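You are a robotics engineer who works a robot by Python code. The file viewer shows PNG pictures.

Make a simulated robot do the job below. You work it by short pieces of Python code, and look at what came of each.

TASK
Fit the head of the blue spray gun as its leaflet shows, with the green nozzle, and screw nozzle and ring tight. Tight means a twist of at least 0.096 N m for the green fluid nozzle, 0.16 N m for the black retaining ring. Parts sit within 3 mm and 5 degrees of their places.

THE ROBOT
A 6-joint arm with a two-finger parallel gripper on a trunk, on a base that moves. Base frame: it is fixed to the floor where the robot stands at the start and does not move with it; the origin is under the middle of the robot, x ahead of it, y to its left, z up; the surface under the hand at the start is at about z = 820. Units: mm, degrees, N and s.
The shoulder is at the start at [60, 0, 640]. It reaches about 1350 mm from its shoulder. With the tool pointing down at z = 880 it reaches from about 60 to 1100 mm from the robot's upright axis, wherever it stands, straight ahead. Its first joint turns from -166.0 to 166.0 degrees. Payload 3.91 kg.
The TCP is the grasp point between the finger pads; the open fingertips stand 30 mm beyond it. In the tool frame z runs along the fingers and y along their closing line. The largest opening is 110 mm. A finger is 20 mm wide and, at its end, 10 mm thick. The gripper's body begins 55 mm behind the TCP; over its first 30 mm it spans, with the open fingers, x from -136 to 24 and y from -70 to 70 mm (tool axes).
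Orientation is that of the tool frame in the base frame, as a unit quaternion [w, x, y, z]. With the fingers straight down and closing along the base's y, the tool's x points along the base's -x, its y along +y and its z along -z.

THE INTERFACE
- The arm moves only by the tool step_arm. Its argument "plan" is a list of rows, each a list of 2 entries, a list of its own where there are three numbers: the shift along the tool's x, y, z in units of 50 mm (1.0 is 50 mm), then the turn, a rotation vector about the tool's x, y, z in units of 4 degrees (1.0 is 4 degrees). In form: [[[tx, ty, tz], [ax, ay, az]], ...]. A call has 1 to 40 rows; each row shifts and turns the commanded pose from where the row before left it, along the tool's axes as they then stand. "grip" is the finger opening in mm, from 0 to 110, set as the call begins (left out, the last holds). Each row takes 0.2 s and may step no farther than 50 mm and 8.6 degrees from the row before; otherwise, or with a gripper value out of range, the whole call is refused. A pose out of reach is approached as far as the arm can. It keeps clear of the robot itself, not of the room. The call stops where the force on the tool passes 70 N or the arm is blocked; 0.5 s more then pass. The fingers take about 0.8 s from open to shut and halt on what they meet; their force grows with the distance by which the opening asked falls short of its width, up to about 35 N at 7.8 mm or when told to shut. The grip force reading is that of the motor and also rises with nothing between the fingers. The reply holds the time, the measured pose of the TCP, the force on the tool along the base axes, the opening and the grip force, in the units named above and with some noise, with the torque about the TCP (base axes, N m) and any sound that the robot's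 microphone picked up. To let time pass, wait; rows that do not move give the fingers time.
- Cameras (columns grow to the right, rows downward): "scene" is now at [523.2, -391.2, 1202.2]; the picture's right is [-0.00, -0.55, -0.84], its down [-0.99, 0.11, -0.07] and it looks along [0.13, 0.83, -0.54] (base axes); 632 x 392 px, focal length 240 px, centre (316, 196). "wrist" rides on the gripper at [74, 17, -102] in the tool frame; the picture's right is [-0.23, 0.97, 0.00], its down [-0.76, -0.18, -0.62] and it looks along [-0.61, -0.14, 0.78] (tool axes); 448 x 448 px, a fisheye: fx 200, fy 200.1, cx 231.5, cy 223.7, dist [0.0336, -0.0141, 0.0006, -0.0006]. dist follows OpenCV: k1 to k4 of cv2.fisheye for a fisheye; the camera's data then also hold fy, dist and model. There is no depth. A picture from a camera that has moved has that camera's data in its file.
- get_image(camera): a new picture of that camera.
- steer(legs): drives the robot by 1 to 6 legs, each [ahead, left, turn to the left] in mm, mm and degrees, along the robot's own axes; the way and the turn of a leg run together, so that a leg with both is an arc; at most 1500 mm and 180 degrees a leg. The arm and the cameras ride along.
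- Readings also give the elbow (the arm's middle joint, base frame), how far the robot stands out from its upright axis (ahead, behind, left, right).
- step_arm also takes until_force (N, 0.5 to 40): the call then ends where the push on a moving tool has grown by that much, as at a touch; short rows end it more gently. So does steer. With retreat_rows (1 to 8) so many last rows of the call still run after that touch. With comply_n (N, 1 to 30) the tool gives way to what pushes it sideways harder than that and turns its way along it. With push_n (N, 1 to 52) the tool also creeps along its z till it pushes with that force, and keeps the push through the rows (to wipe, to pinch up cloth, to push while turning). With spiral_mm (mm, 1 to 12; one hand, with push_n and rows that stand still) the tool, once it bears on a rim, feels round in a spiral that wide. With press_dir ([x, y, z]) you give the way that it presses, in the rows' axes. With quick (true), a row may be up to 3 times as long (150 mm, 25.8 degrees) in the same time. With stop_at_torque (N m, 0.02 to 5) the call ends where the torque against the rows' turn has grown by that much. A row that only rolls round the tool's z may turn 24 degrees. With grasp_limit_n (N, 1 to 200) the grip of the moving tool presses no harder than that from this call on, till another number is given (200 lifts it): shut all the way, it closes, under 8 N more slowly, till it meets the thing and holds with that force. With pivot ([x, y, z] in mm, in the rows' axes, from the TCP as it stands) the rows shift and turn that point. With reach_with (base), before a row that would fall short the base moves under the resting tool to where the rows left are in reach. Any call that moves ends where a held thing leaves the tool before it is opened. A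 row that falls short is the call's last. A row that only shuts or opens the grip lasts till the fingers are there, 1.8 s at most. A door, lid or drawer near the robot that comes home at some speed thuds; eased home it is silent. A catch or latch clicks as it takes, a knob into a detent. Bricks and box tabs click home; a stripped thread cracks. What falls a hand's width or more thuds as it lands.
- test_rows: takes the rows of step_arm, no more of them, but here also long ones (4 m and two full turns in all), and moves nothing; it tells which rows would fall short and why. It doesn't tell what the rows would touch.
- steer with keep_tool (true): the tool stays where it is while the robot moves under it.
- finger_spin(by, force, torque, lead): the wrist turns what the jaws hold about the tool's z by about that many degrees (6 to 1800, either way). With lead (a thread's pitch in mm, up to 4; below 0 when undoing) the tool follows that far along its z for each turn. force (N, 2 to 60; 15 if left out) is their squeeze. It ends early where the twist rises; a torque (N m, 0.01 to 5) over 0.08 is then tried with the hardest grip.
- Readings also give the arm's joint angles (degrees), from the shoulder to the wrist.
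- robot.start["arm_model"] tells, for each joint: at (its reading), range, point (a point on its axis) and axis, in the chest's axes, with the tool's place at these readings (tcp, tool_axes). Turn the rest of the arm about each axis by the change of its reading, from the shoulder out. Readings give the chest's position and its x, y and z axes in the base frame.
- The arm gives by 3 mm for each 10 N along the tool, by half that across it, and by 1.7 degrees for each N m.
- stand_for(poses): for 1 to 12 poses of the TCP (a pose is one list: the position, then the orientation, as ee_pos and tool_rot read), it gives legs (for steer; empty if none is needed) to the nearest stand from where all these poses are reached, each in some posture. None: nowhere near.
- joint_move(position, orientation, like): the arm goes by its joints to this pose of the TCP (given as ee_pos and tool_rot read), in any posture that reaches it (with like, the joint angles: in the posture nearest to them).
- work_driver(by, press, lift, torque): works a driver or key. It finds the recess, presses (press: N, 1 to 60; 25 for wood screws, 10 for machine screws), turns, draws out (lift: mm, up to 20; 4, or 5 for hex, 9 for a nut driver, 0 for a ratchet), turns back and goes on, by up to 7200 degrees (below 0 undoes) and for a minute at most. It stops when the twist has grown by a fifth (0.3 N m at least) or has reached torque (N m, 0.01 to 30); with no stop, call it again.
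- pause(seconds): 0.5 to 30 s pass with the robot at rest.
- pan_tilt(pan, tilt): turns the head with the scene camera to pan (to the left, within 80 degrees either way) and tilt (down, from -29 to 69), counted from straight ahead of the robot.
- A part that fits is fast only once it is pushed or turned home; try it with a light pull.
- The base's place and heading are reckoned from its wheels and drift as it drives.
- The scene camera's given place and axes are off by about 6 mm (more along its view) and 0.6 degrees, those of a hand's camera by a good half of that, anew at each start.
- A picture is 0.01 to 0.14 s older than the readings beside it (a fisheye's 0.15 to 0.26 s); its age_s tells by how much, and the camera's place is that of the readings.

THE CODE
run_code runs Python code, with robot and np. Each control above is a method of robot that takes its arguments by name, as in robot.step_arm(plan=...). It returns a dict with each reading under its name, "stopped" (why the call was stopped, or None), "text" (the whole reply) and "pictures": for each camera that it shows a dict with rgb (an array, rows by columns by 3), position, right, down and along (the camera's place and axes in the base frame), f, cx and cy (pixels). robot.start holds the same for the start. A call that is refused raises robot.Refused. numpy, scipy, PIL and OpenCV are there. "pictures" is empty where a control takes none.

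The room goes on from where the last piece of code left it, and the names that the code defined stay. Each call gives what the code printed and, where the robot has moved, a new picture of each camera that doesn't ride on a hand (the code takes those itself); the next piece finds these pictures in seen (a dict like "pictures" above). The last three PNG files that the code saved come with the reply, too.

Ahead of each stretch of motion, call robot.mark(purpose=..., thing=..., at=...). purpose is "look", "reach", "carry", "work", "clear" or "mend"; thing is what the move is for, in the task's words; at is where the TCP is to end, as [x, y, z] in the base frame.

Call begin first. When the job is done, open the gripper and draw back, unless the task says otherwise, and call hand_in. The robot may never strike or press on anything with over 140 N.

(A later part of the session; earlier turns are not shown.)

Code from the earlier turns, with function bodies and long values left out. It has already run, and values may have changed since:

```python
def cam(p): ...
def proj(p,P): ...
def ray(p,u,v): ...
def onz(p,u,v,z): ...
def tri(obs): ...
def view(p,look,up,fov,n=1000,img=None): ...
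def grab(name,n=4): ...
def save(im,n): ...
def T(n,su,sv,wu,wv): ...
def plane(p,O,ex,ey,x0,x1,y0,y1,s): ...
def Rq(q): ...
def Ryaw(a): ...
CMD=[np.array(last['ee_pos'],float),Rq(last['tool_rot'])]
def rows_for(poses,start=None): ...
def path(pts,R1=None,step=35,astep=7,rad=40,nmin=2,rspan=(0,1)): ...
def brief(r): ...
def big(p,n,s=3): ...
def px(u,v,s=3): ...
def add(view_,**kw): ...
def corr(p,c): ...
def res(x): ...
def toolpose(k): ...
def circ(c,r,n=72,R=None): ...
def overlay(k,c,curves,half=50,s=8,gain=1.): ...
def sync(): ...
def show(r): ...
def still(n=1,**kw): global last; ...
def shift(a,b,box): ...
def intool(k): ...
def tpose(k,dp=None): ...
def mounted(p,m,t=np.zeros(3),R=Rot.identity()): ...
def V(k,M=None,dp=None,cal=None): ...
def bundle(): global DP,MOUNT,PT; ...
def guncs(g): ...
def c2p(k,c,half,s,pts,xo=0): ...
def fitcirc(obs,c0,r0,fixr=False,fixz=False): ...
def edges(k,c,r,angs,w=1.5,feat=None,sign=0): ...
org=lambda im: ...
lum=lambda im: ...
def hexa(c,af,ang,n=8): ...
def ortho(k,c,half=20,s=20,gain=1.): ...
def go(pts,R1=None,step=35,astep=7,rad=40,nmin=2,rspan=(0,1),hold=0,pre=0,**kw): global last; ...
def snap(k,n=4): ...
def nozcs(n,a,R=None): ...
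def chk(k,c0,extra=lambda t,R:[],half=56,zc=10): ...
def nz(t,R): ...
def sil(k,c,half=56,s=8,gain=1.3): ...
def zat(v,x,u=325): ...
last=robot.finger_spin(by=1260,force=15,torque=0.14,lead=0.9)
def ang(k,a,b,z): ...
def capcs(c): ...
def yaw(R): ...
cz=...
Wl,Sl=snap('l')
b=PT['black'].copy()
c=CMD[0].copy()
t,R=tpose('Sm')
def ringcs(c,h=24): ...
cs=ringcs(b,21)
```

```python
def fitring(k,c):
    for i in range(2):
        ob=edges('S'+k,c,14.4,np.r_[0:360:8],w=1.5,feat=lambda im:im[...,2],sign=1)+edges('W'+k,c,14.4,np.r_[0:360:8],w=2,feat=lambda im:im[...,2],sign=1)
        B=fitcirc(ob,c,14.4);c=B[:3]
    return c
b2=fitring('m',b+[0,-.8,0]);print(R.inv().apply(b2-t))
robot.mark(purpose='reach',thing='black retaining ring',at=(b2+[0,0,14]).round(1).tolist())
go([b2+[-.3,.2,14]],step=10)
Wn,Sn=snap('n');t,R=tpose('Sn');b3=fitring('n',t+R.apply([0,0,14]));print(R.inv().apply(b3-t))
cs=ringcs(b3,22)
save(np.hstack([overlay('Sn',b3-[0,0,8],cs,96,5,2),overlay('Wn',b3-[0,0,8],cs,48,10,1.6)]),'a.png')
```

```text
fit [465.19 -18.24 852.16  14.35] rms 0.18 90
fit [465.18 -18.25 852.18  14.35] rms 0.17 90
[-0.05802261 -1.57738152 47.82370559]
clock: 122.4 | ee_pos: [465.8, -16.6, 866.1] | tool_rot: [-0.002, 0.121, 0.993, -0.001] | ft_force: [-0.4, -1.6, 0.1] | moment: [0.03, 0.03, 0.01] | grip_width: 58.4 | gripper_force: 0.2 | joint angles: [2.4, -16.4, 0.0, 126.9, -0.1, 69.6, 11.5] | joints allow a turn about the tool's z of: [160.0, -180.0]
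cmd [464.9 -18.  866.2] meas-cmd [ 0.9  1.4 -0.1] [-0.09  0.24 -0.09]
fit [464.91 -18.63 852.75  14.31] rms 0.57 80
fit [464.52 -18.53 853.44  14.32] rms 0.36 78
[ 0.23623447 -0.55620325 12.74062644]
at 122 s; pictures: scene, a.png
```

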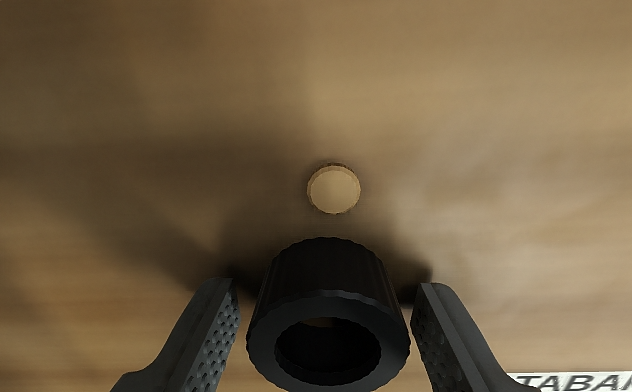

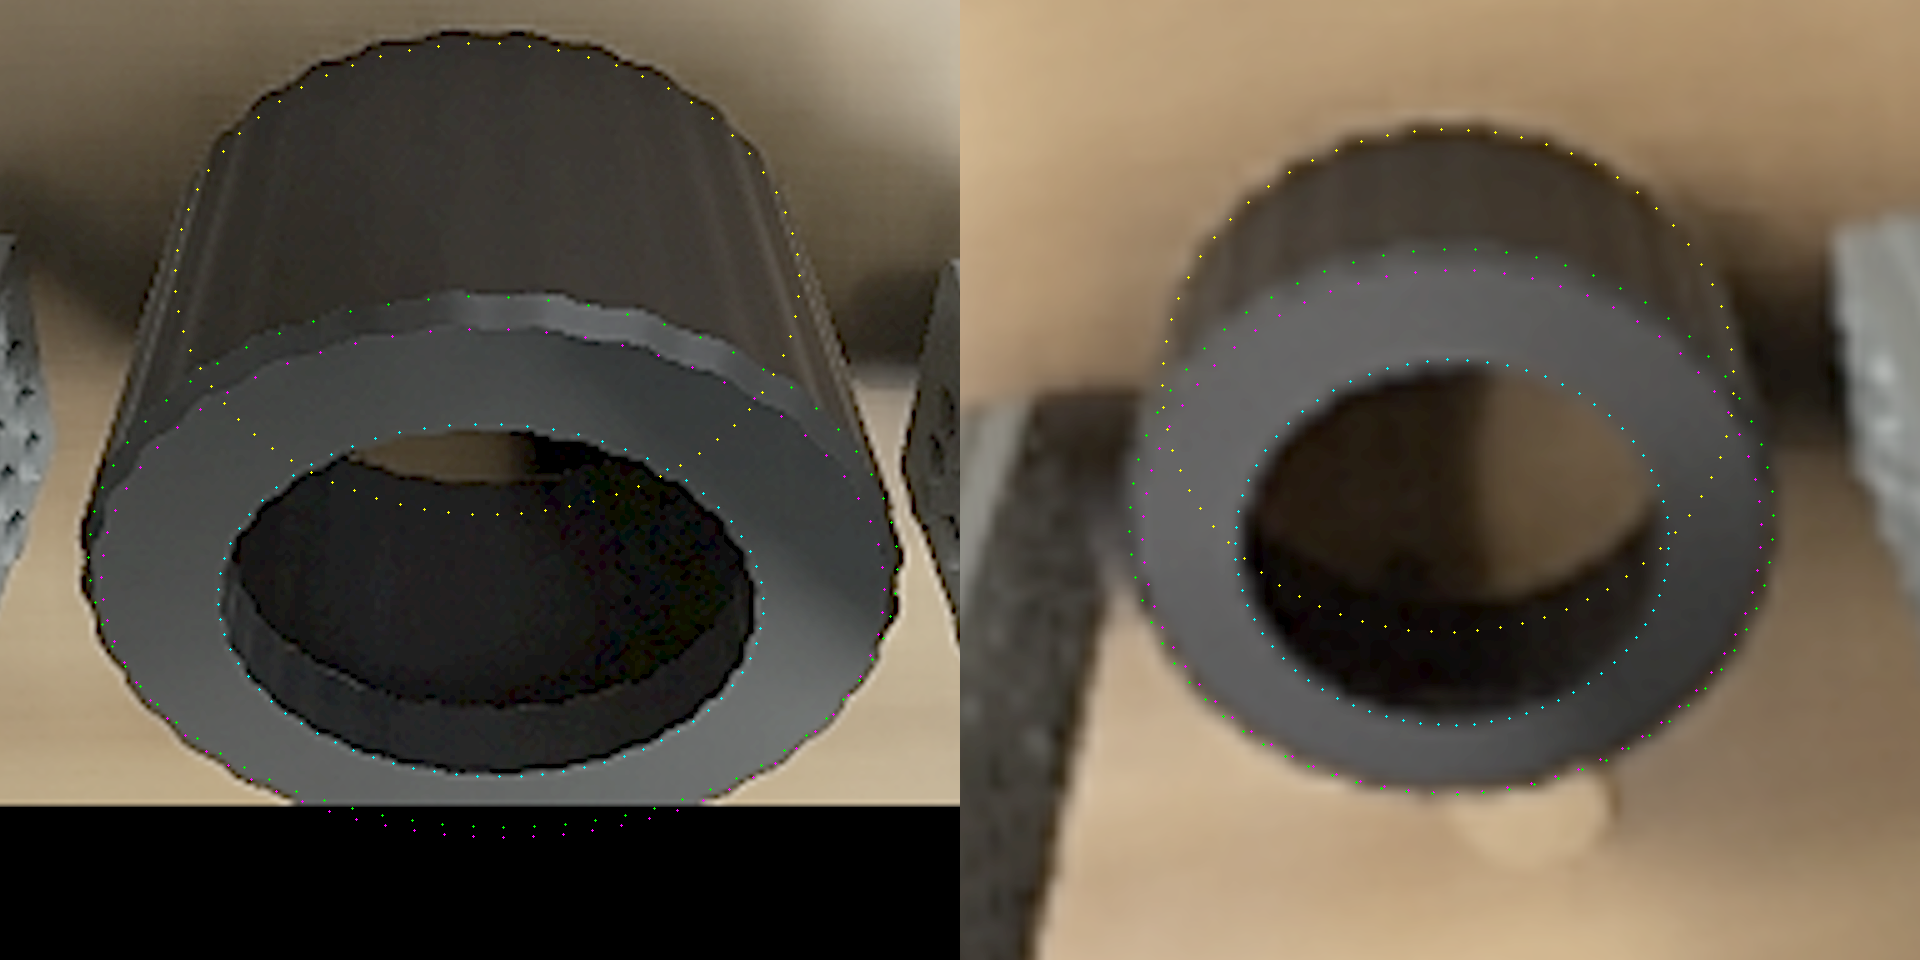

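```python
still(1,grip=0,grasp_limit_n=16)
if 40<last['grip_width']<46:
    robot.mark(purpose='carry',thing='black retaining ring',at=[655.6,19.8,1015])
    c=CMD[0].copy()
    go([[c[0],c[1],1075],[655.6,19.6,1090],[655.6,19.6,1063]],step=42,rad=50)
    def rz(t,R): return [np.vstack(ringcs(t+R.apply([.2,-.1,12.7]),22))]
    def fullcs(t,R): return [np.vstack(capcs([t[0],t[1],1010.4]))]+rz(t,R)
    t,R=chk('o',986.3,fullcs,half=96,zc=35)
```

```text
clock: 123.6 | ee_pos: [465.7, -16.8, 866.2] | tool_rot: [-0.001, 0.12, 0.993, 0.0] | ft_force: [0.1, 0.4, -0.1] | mean force: [-0.01, -0.16, -0.06] | moment: [0.0, -0.01, 0.01] | grip_width: 44.1 | gripper_force: 13.1 | joint angles: [2.4, -16.5, 0.0, 127.0, -0.1, 69.5, 11.6] | joints allow a turn about the tool's z of: [160.0, -180.0]
clock: 126.8 | ee_pos: [656.5, 20.2, 1064.3] | tool_rot: [-0.001, 0.12, 0.993, -0.001] | ft_force: [-0.1, -1.1, -0.5] | moment: [-0.04, -0.01, 0.03] | grip_width: 43.7 | gripper_force: 17.1 | joint angles: [-2.0, -0.1, 0.0, 91.0, -0.1, 89.1, 15.9] | joints allow a turn about the tool's z of: [150.0, -180.0]
cmd [ 655.6   19.6 1063. ] meas-cmd [0.9 0.6 1.3] [-0.1   0.13  0.02]
at 127 s; pictures: scene, a.png
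```

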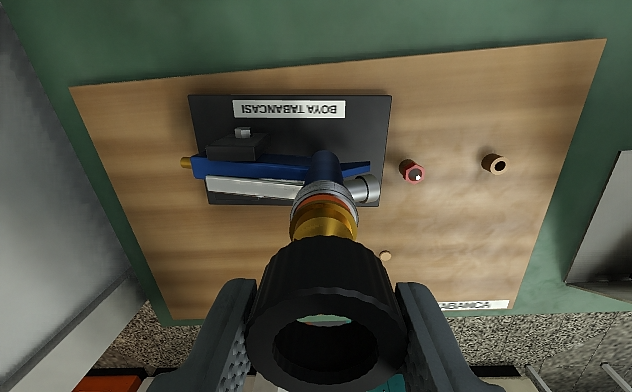

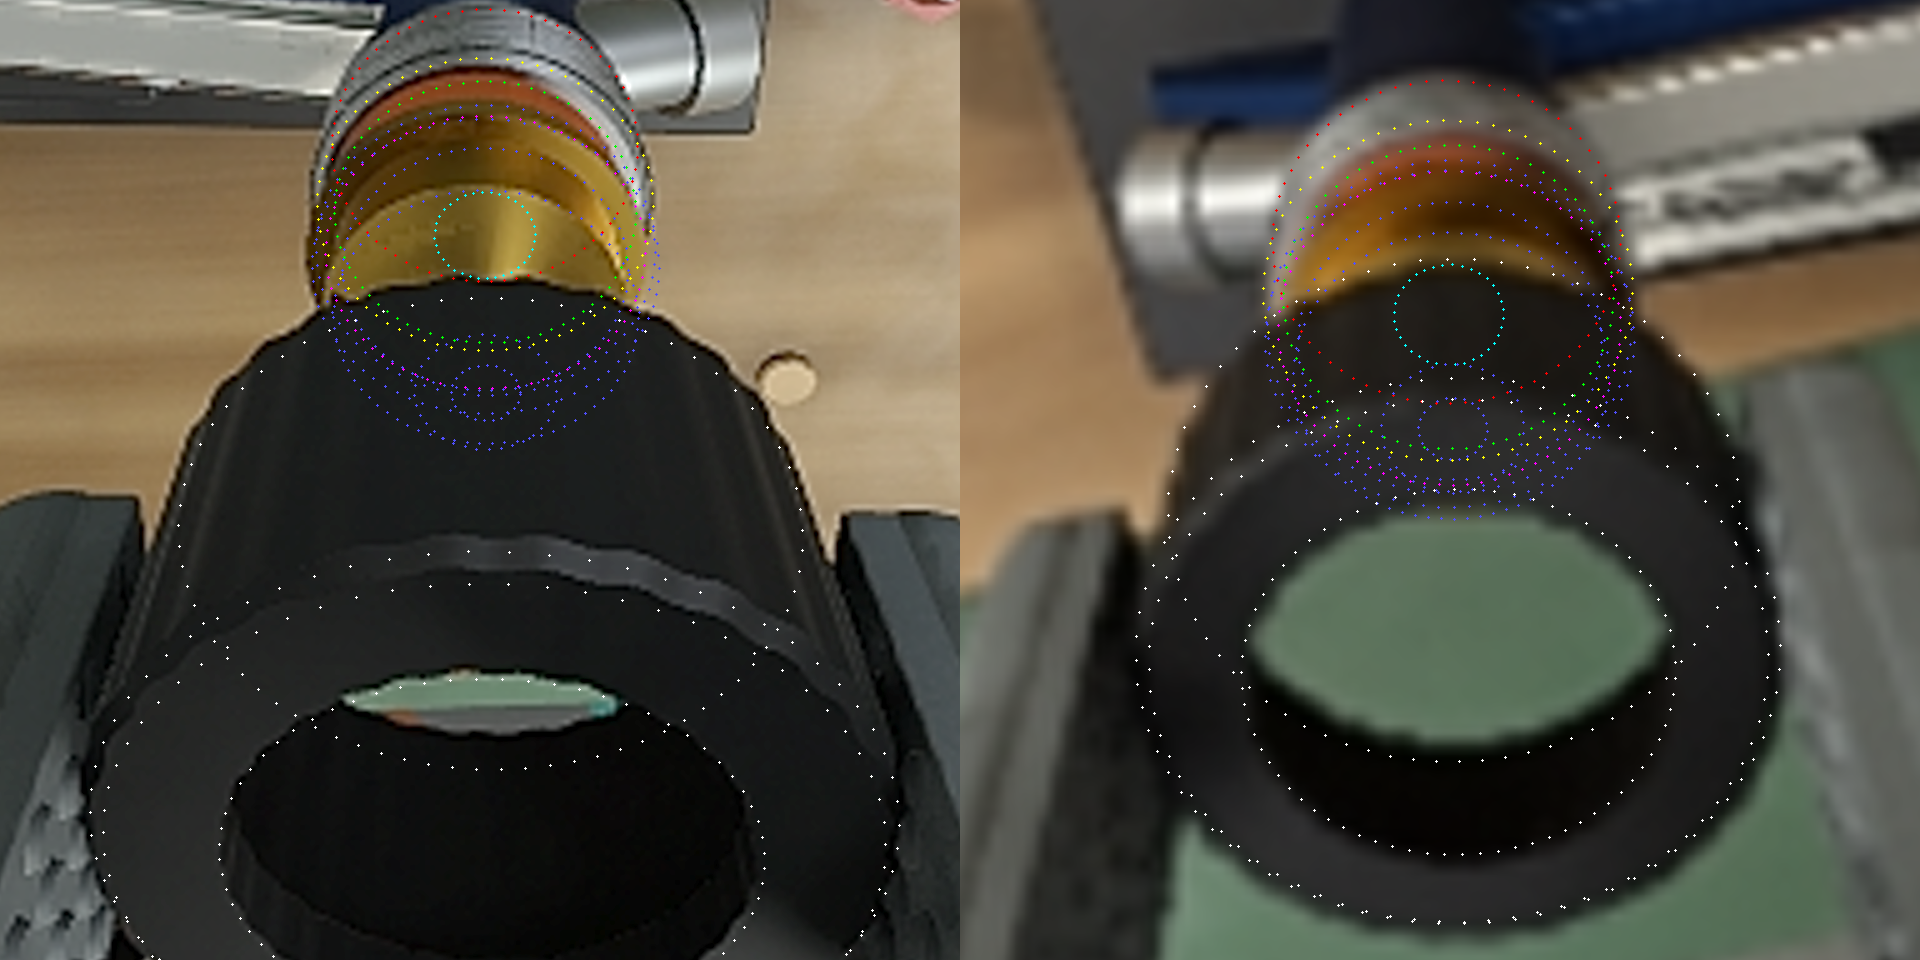

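```python
c=CMD[0]+R.apply([.4,.3,0])
go([[c[0],c[1],1058],[c[0],c[1],1039]],step=5,until_force=3)
def rz(t,R): return [np.vstack(ringcs(t+R.apply([-.7,0,12.8]),22.5))]
def fullcs(t,R): return [np.vstack(capcs([t[0],t[1],1010.4])[2:])]+rz(t,R)
t,R=chk('p',986.3,fullcs,half=96,zc=20)
save(np.hstack([overlay('Sp',[t[0],t[1],1006],[],96,5,1.6),overlay('Wp',[t[0],t[1],1006],[],48,10,1.6)]),'b.png')
```

```text
clock: 128.6 | ee_pos: [657.5, 20.1, 1039.7] | tool_rot: [-0.001, 0.12, 0.993, -0.001] | ft_force: [-0.6, -0.2, -1.2] | moment: [-0.01, -0.01, 0.03] | grip_width: 43.7 | gripper_force: 17.0 | joint angles: [-2.0, -0.2, 0.0, 93.5, -0.2, 86.5, 15.9] | joints allow a turn about the tool's z of: [150.0, -180.0]
cmd [ 655.3   20.  1039. ] meas-cmd [2.2 0.1 0.7] [-0.1   0.13  0.02]
at 129 s; pictures: scene, a.png, b.png
```

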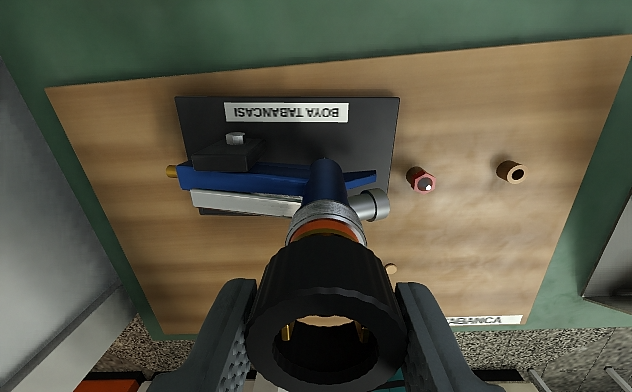

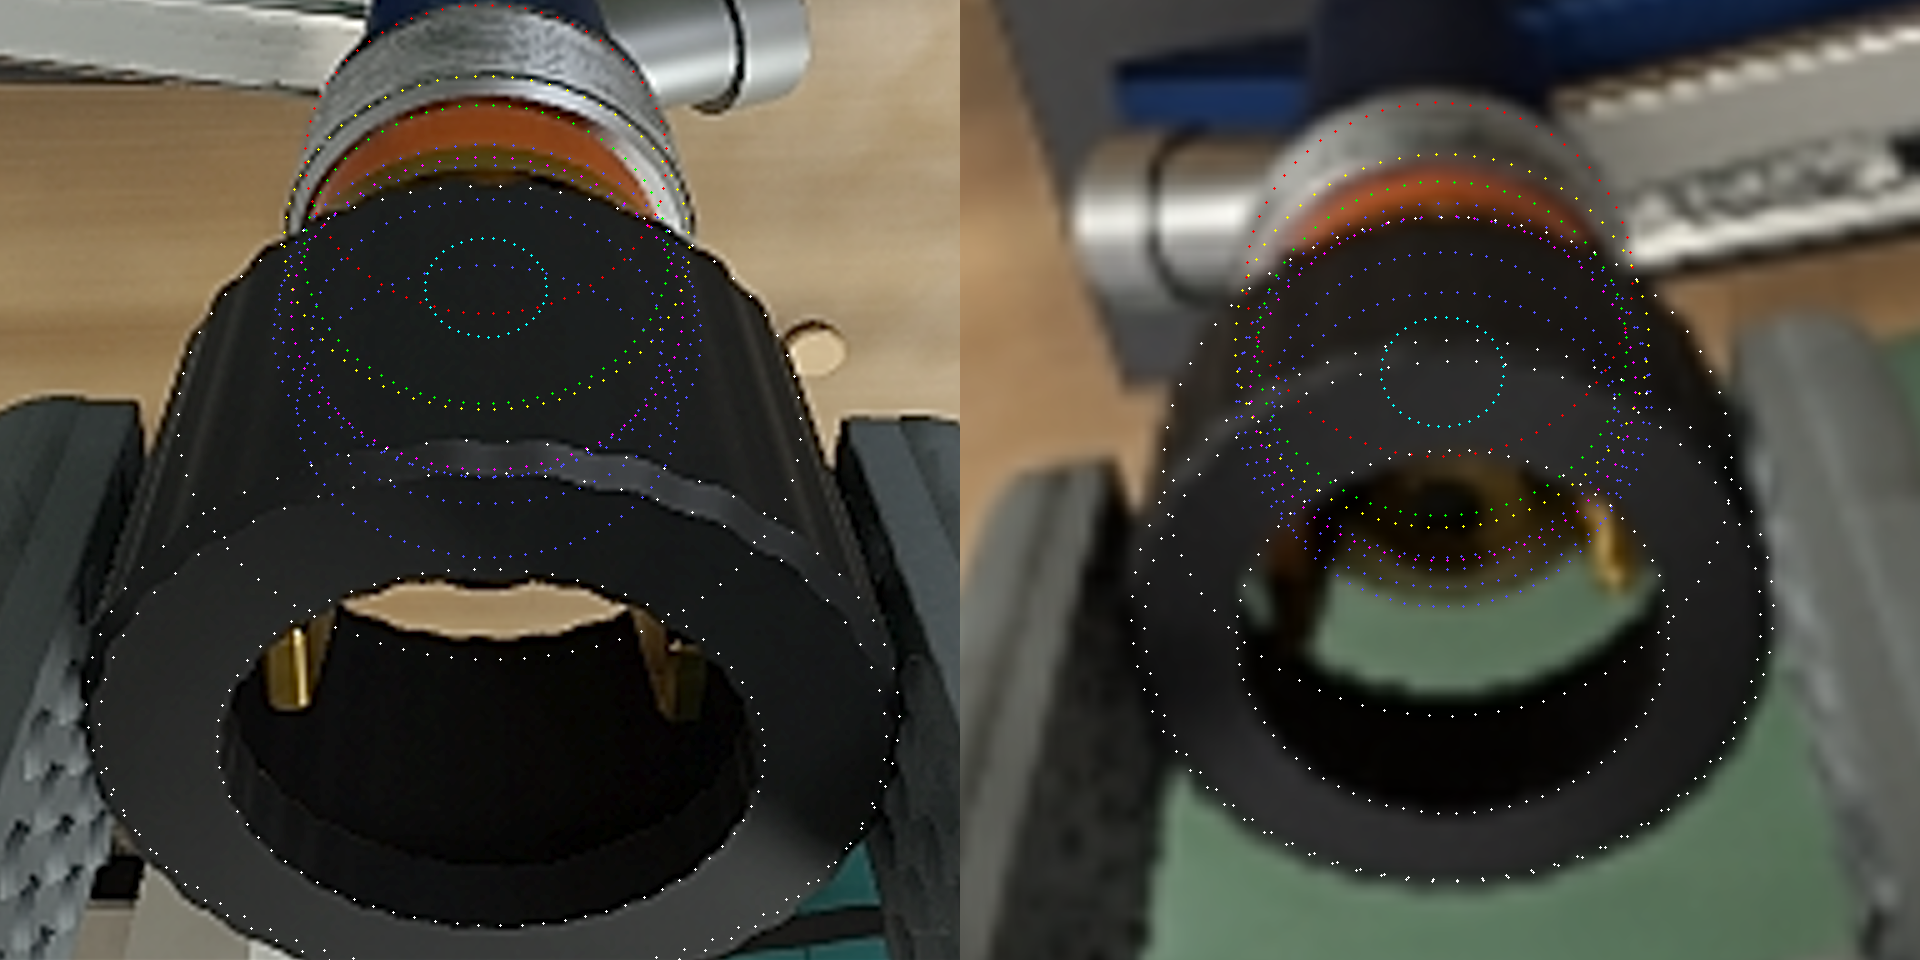

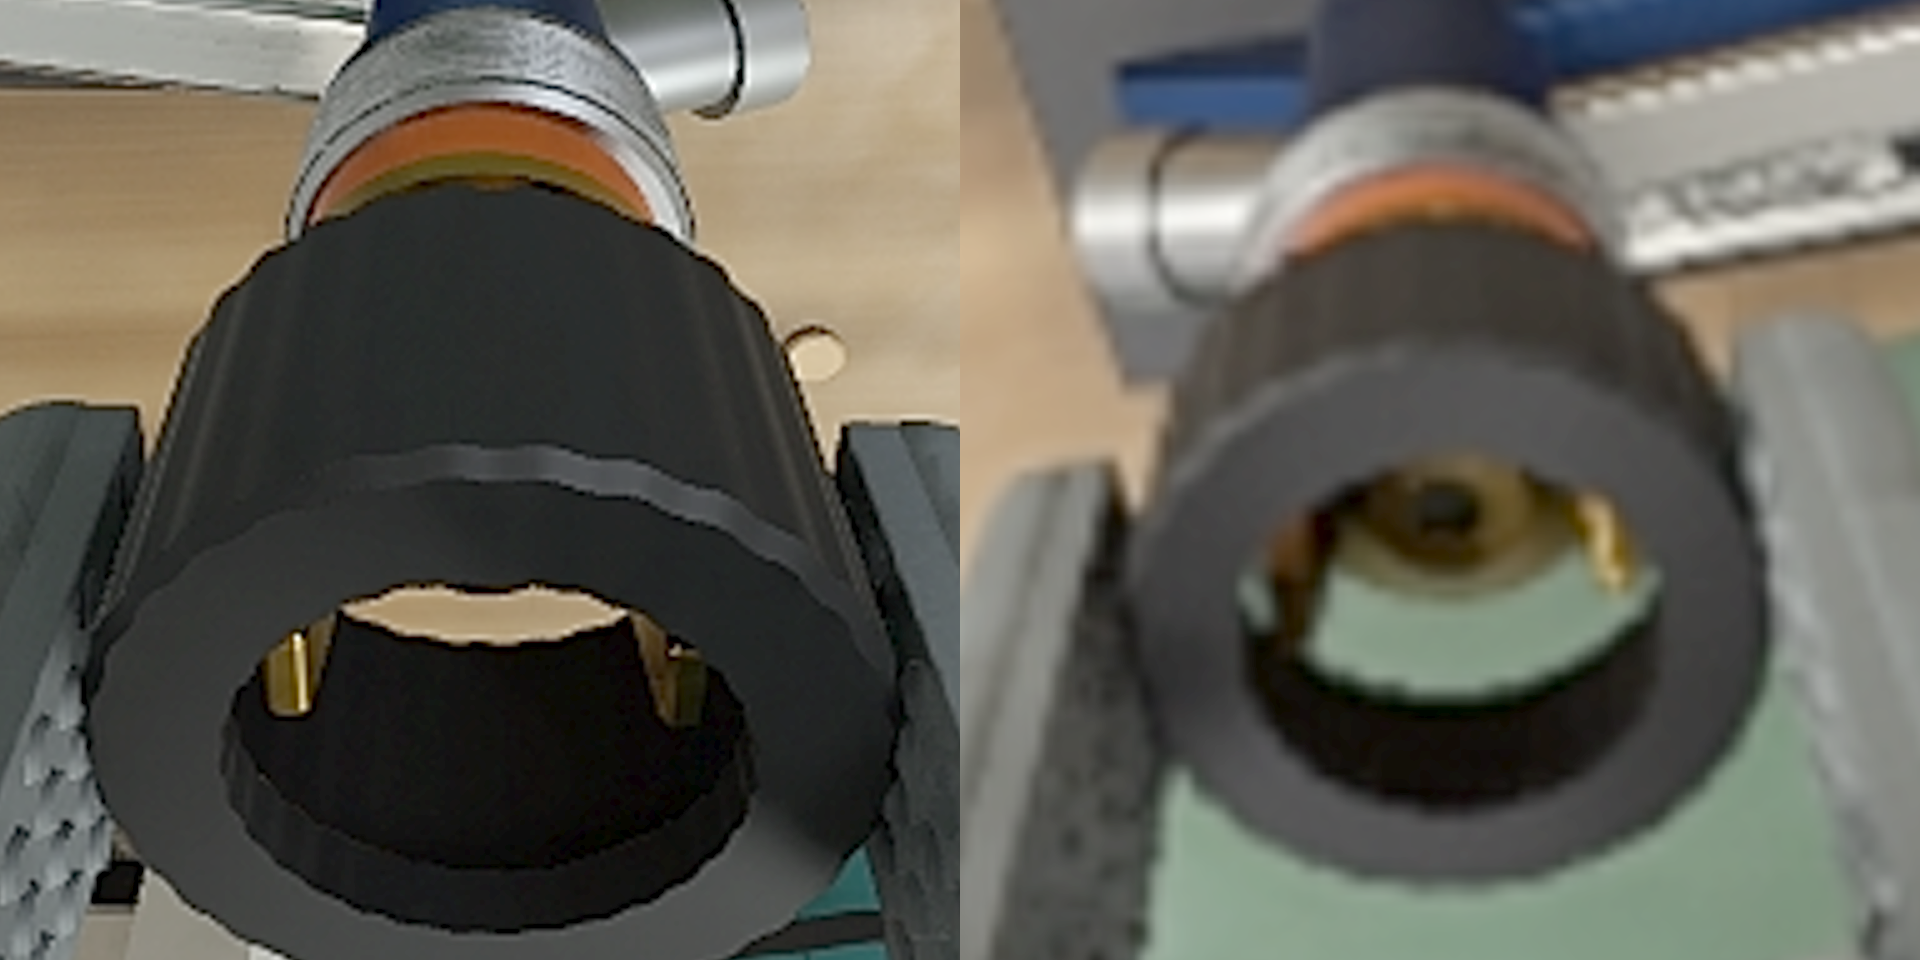

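```python
c=CMD[0]+R.apply([.9,0,0])
go([[c[0],c[1],1035],[c[0],c[1],1008]],step=2.6,until_force=4)
t,R=chk('q',986.3,fullcs,half=96,zc=5)
save(np.hstack([overlay('Sq',[t[0],t[1],991],[],96,5,1.6),overlay('Wq',[t[0],t[1],1000],[],48,10,1.6)]),'b.png')
```

```text
clock: 131.9 | ee_pos: [654.4, 21.5, 1015.9] | tool_rot: [-0.001, 0.12, 0.993, -0.001] | ft_force: [0.0, -1.0, 0.2] | moment: [0.01, 0.01, -0.01] | grip_width: 43.7 | gripper_force: 16.9 | joint angles: [-2.0, -0.3, 0.0, 96.2, -0.2, 84.0, 15.9] | joints allow a turn about the tool's z of: [150.0, -180.0] | stopped in row 14: the force on the tool changed by as much as was asked; the commanded pose now lies on the row's line, as far along as the tool got
cmd [ 654.4   20.2 1015.9] meas-cmd [-0.   1.3  0. ] [-0.1   0.13  0.02]
at 132 s; pictures: scene, a.png, b.png
```

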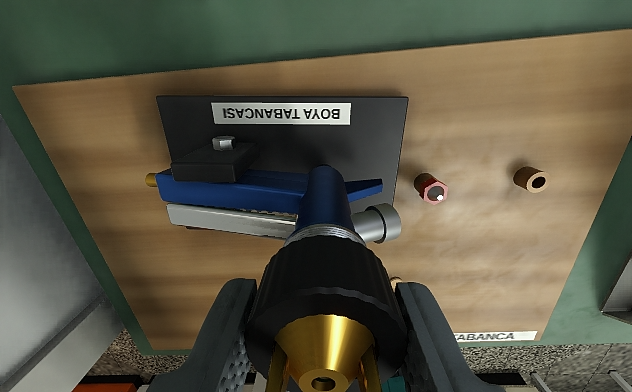

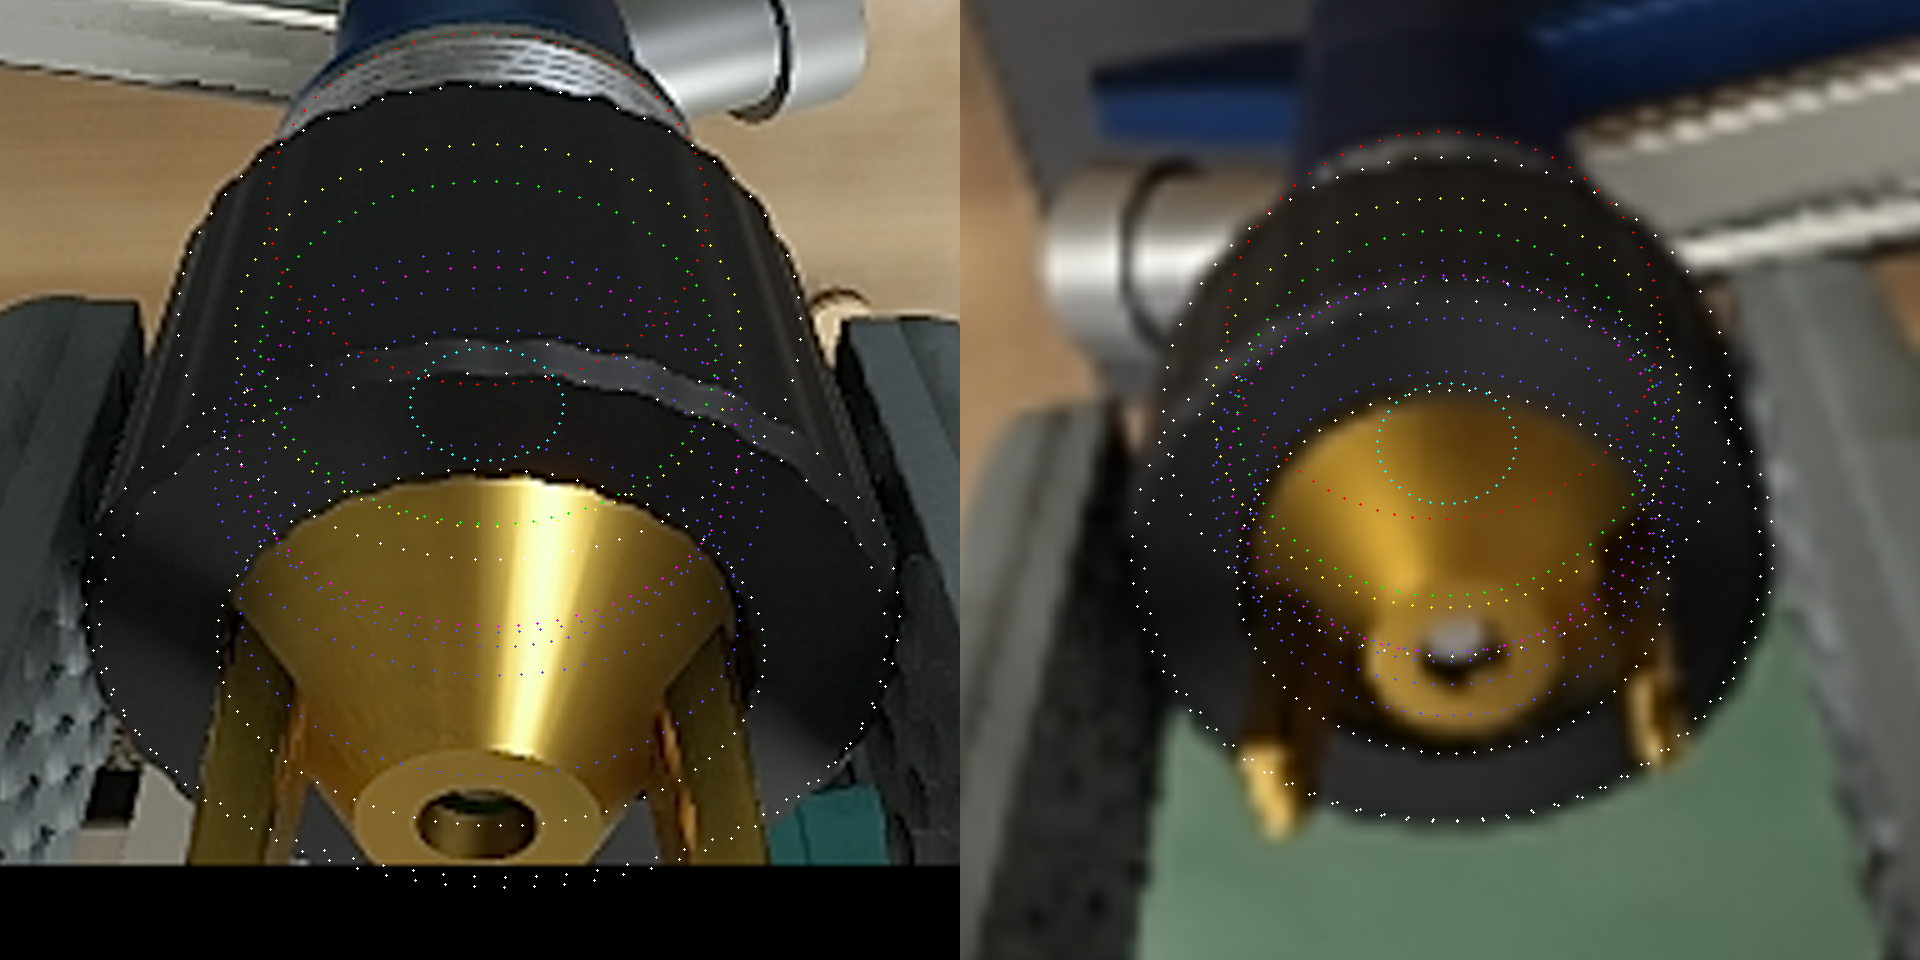

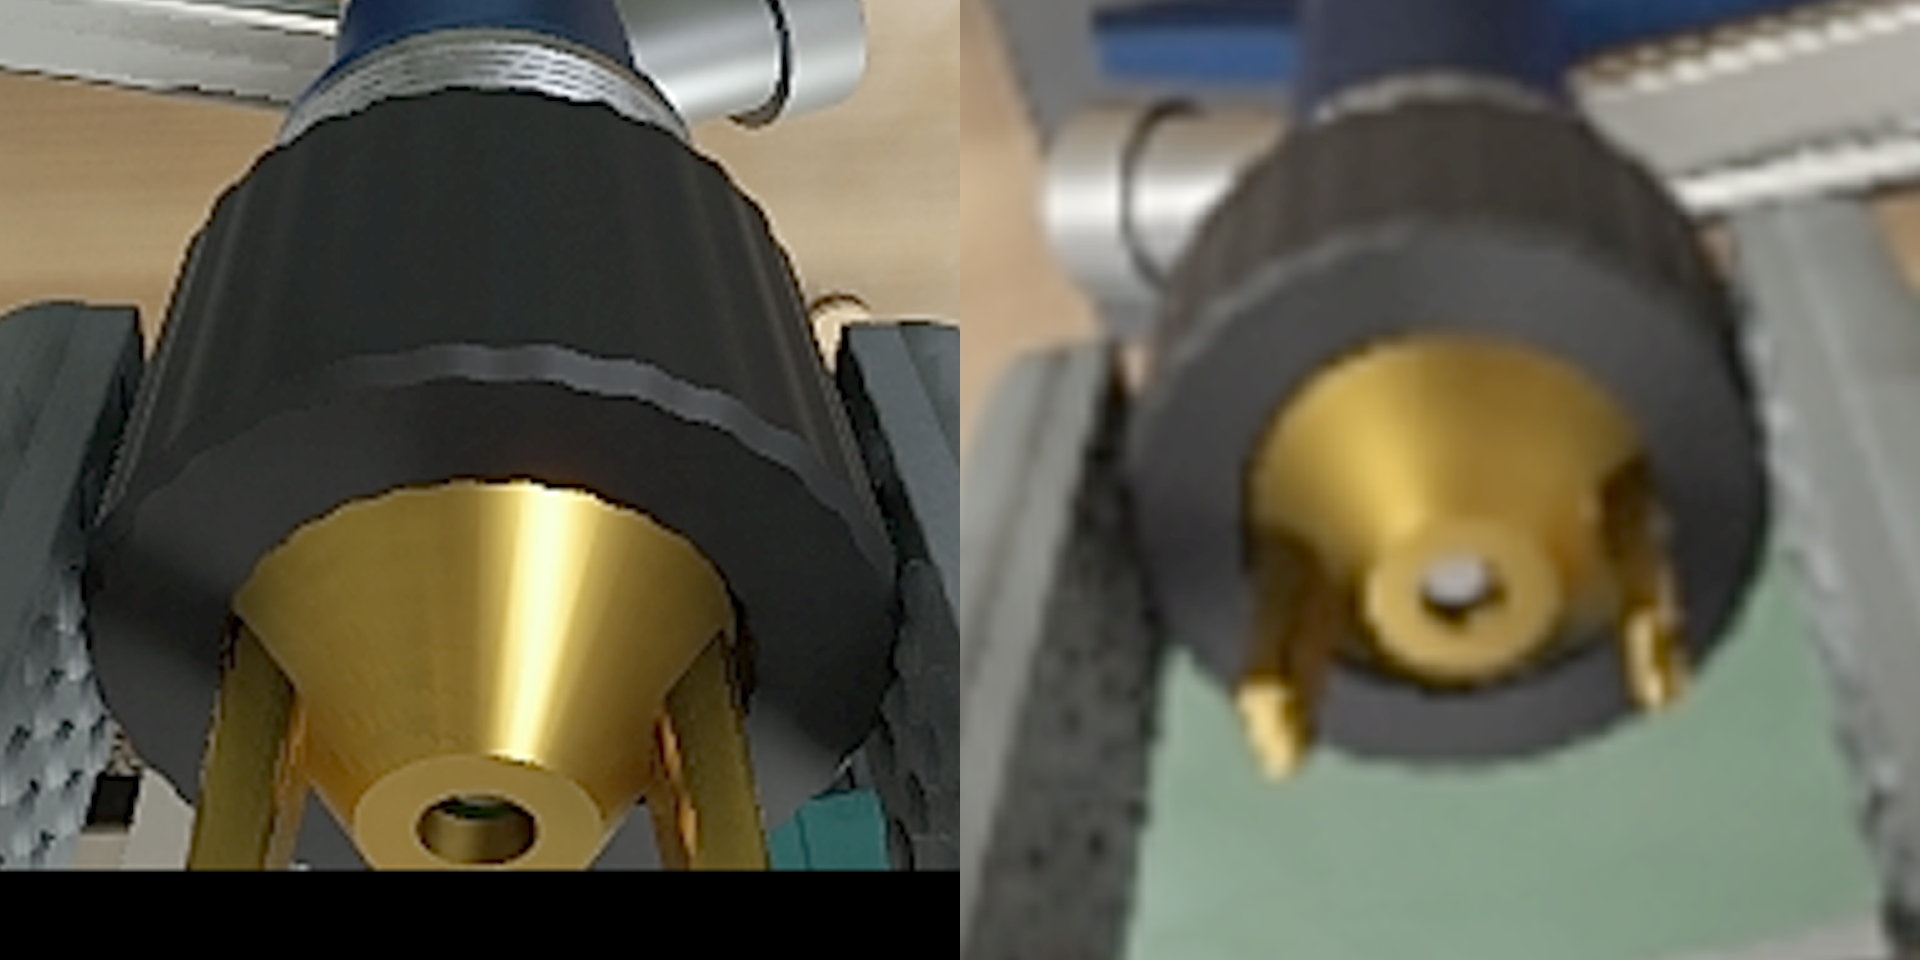

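```python
robot.mark(purpose='work',thing='black retaining ring',at=[655.5,20.2,1008.5])
last=robot.step_arm(plan=[[[0,0,0],[0,0,2.0]]]*15,push_n=4,stop_at_torque=0.12,pivot=[-0.6,0,0]);show(last)
sync();t,R=chk('r',986.3,fullcs,half=96,zc=5);print(yaw(R))
save(np.hstack([overlay('Sr',[t[0],t[1],991],[],96,5,1.6),overlay('Wr',[t[0],t[1],1000],[],48,10,1.6)]),'b.png')
```

```text
clock: 135.6 | ee_pos: [656.7, 21.2, 1015.7] | tool_rot: [0.001, 0.92, 0.392, 0.001] | ft_force: [2.1, -0.2, 3.4] | moment: [-0.02, 0.04, 0.03] | grip_width: 43.5 | gripper_force: 17.2 | joint angles: [-2.0, -0.2, 0.0, 96.1, 0.0, 83.7, 135.8] | joints allow a turn about the tool's z of: [30.0, -300.0]
-133.8434778164944
at 136 s; pictures: scene, a.png, b.png
```

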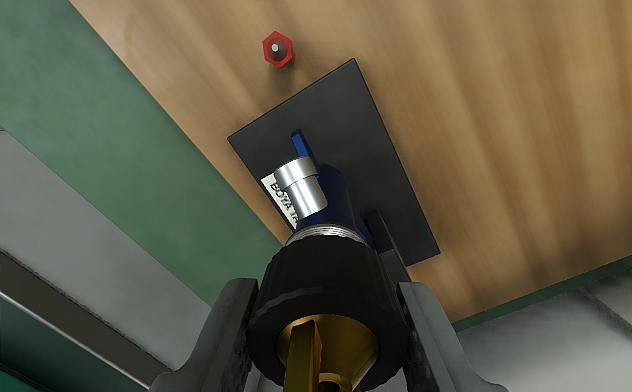

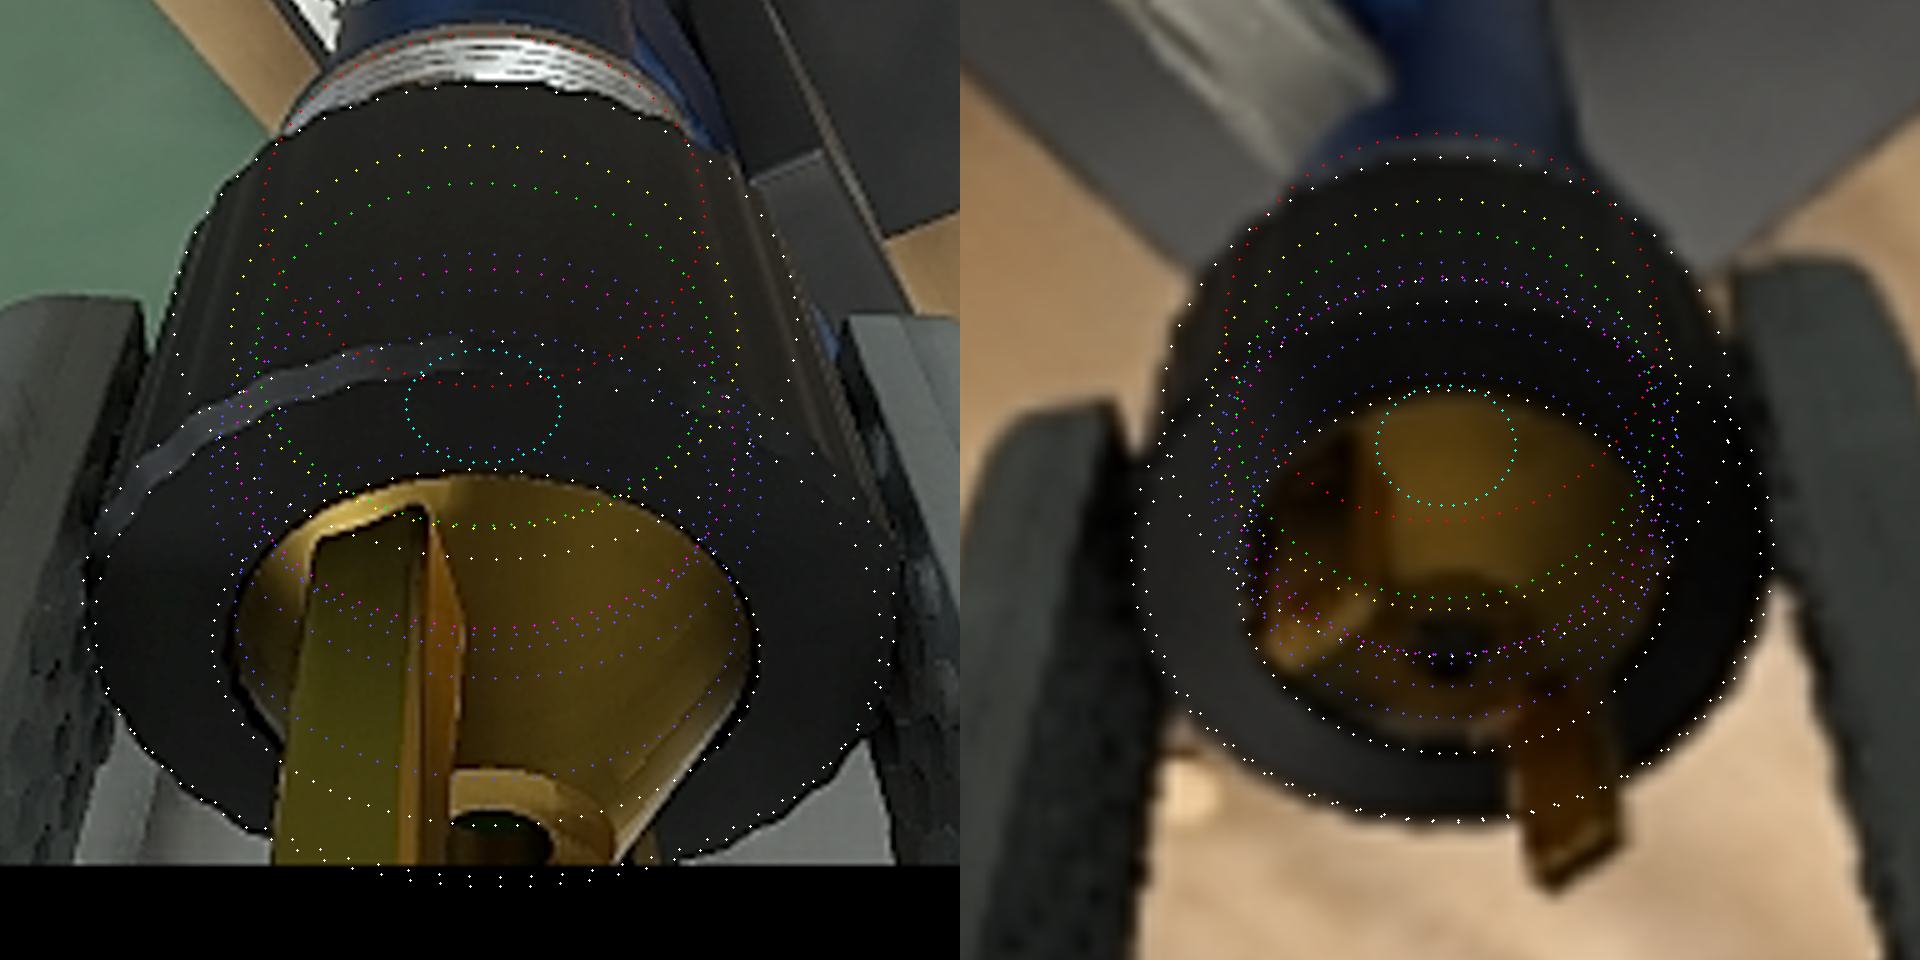

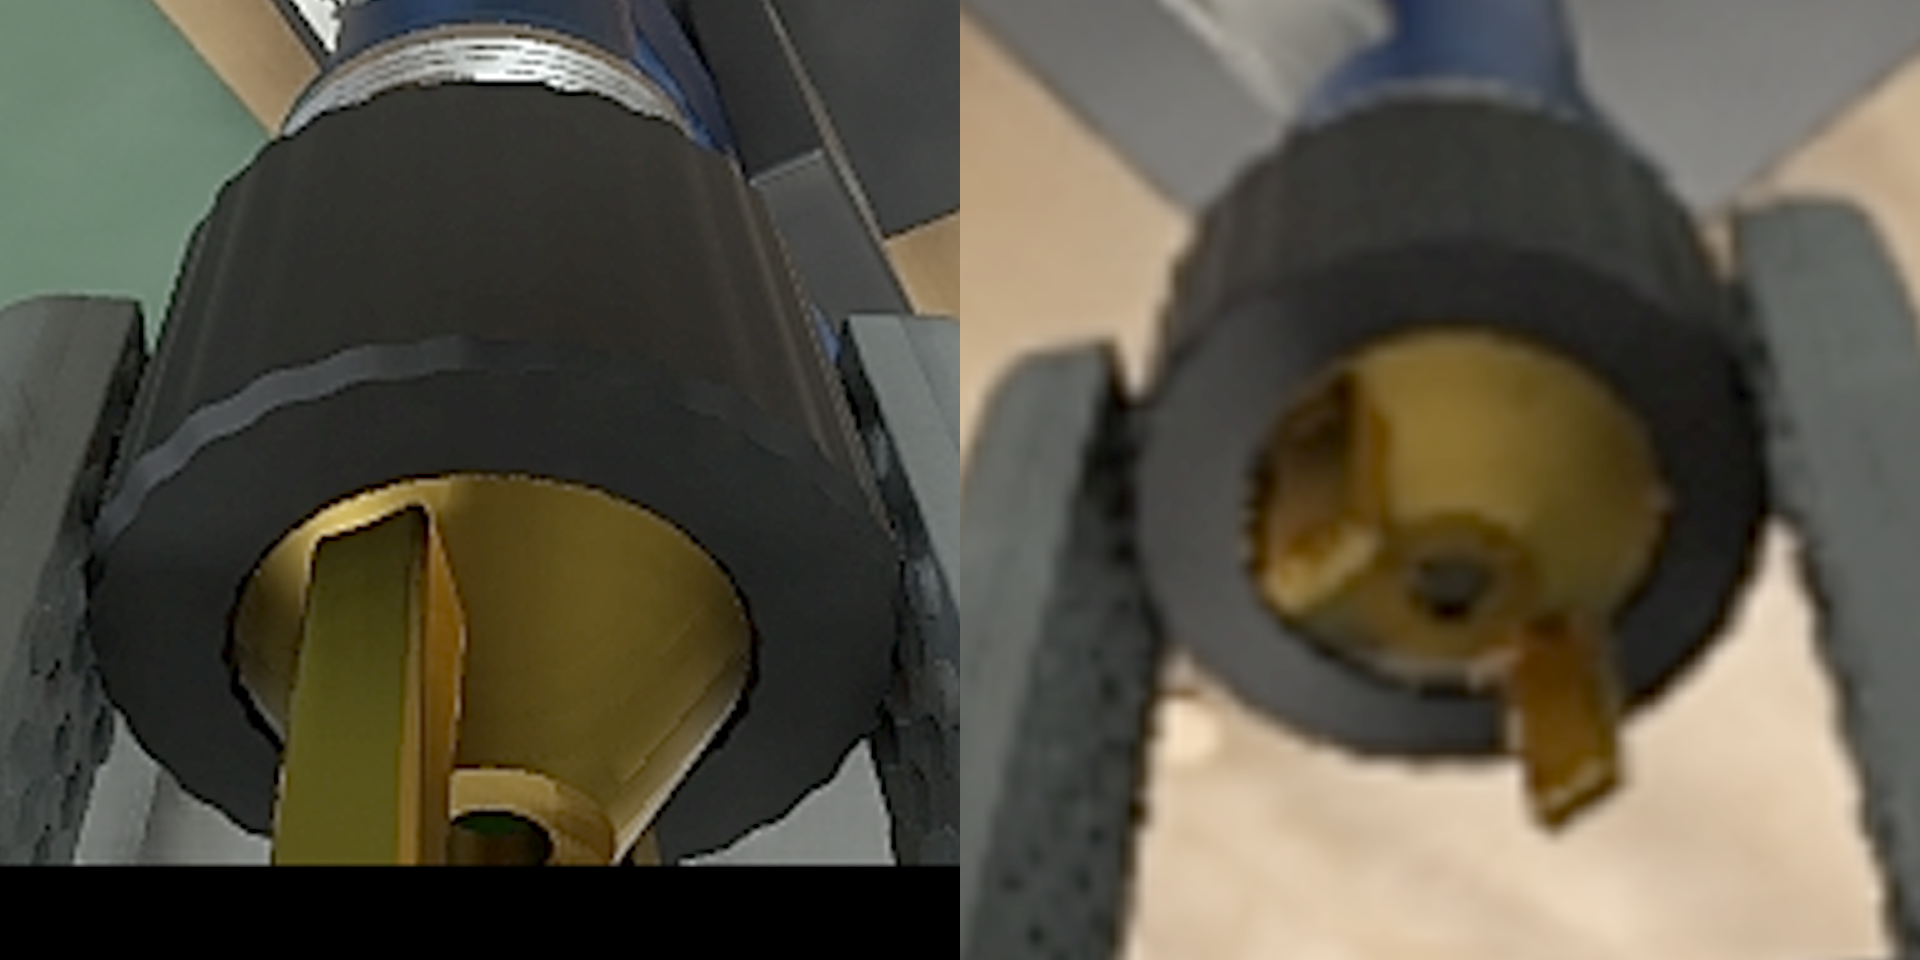

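```python
def horn(k,pts,zc=1000):
    t,R=tpose('W'+k);ob=c2p('W'+k,[t[0],t[1],zc],48,10,pts,960);P=[onz(V(q),u,v,1021) for q,u,v in ob];d=P[1]-P[0];return (np.degrees(np.arctan2(d[1],d[0]))%180).round(1),np.linalg.norm(d).round(1)
print(horn('q',[(1272,730),(1652,665)]),horn('r',[(1322,570),(1580,795)]))
Z=[[0,0,0],[0,0,0]]
def roll(a): return [[0,0,0],[0,0,a/4]]
def back(shift,angs=(8,20)+(24,)*9+(14,6)):
    global last
    last=robot.step_arm(plan=[Z,[(np.array(shift)/50).tolist(),[0,0,-angs[0]/4]]]+[roll(-a) for a in angs[1:]],grip=53);show(last);sync()
def fwd(angs=(8,16)+(20,)*11+(14,6),tq=0.1):
    global last
    last=robot.step_arm(plan=[Z]+[roll(a) for a in angs],grip=0,grasp_limit_n=12,push_n=2.5,stop_at_torque=tq);show(last);sync()
def look(k):
    snap(k);t,R=tpose('S'+k);print('yaw',yaw(R).round(1))
    cs=[np.vstack(ringcs(t+R.apply([0,0,12.8]),22.5))]
    return np.hstack([overlay('S'+k,t+R.apply([0,0,25]),cs,96,5,1.6),overlay('W'+k,[t[0],t[1],1000],cs,48,10,1.6)])
back([-.5,0,-.8]);save(look('s'),'a.png')
```

```text
(np.float64(75.6), np.float64(23.8)) (np.float64(75.9), np.float64(23.5))
clock: 138.9 | ee_pos: [655.7, 19.3, 1014.5] | tool_rot: [0.002, 0.906, -0.422, 0.002] | ft_force: [0.9, 0.0, 0.2] | moment: [0.0, 0.0, -0.01] | grip_width: 52.8 | gripper_force: 0.1 | joint angles: [-1.9, -0.3, 0.0, 96.3, -0.1, 83.7, -128.2] | joints allow a turn about the tool's z of: [300.0, -40.0]
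yaw 130.0
at 139 s; pictures: scene, a.png
```

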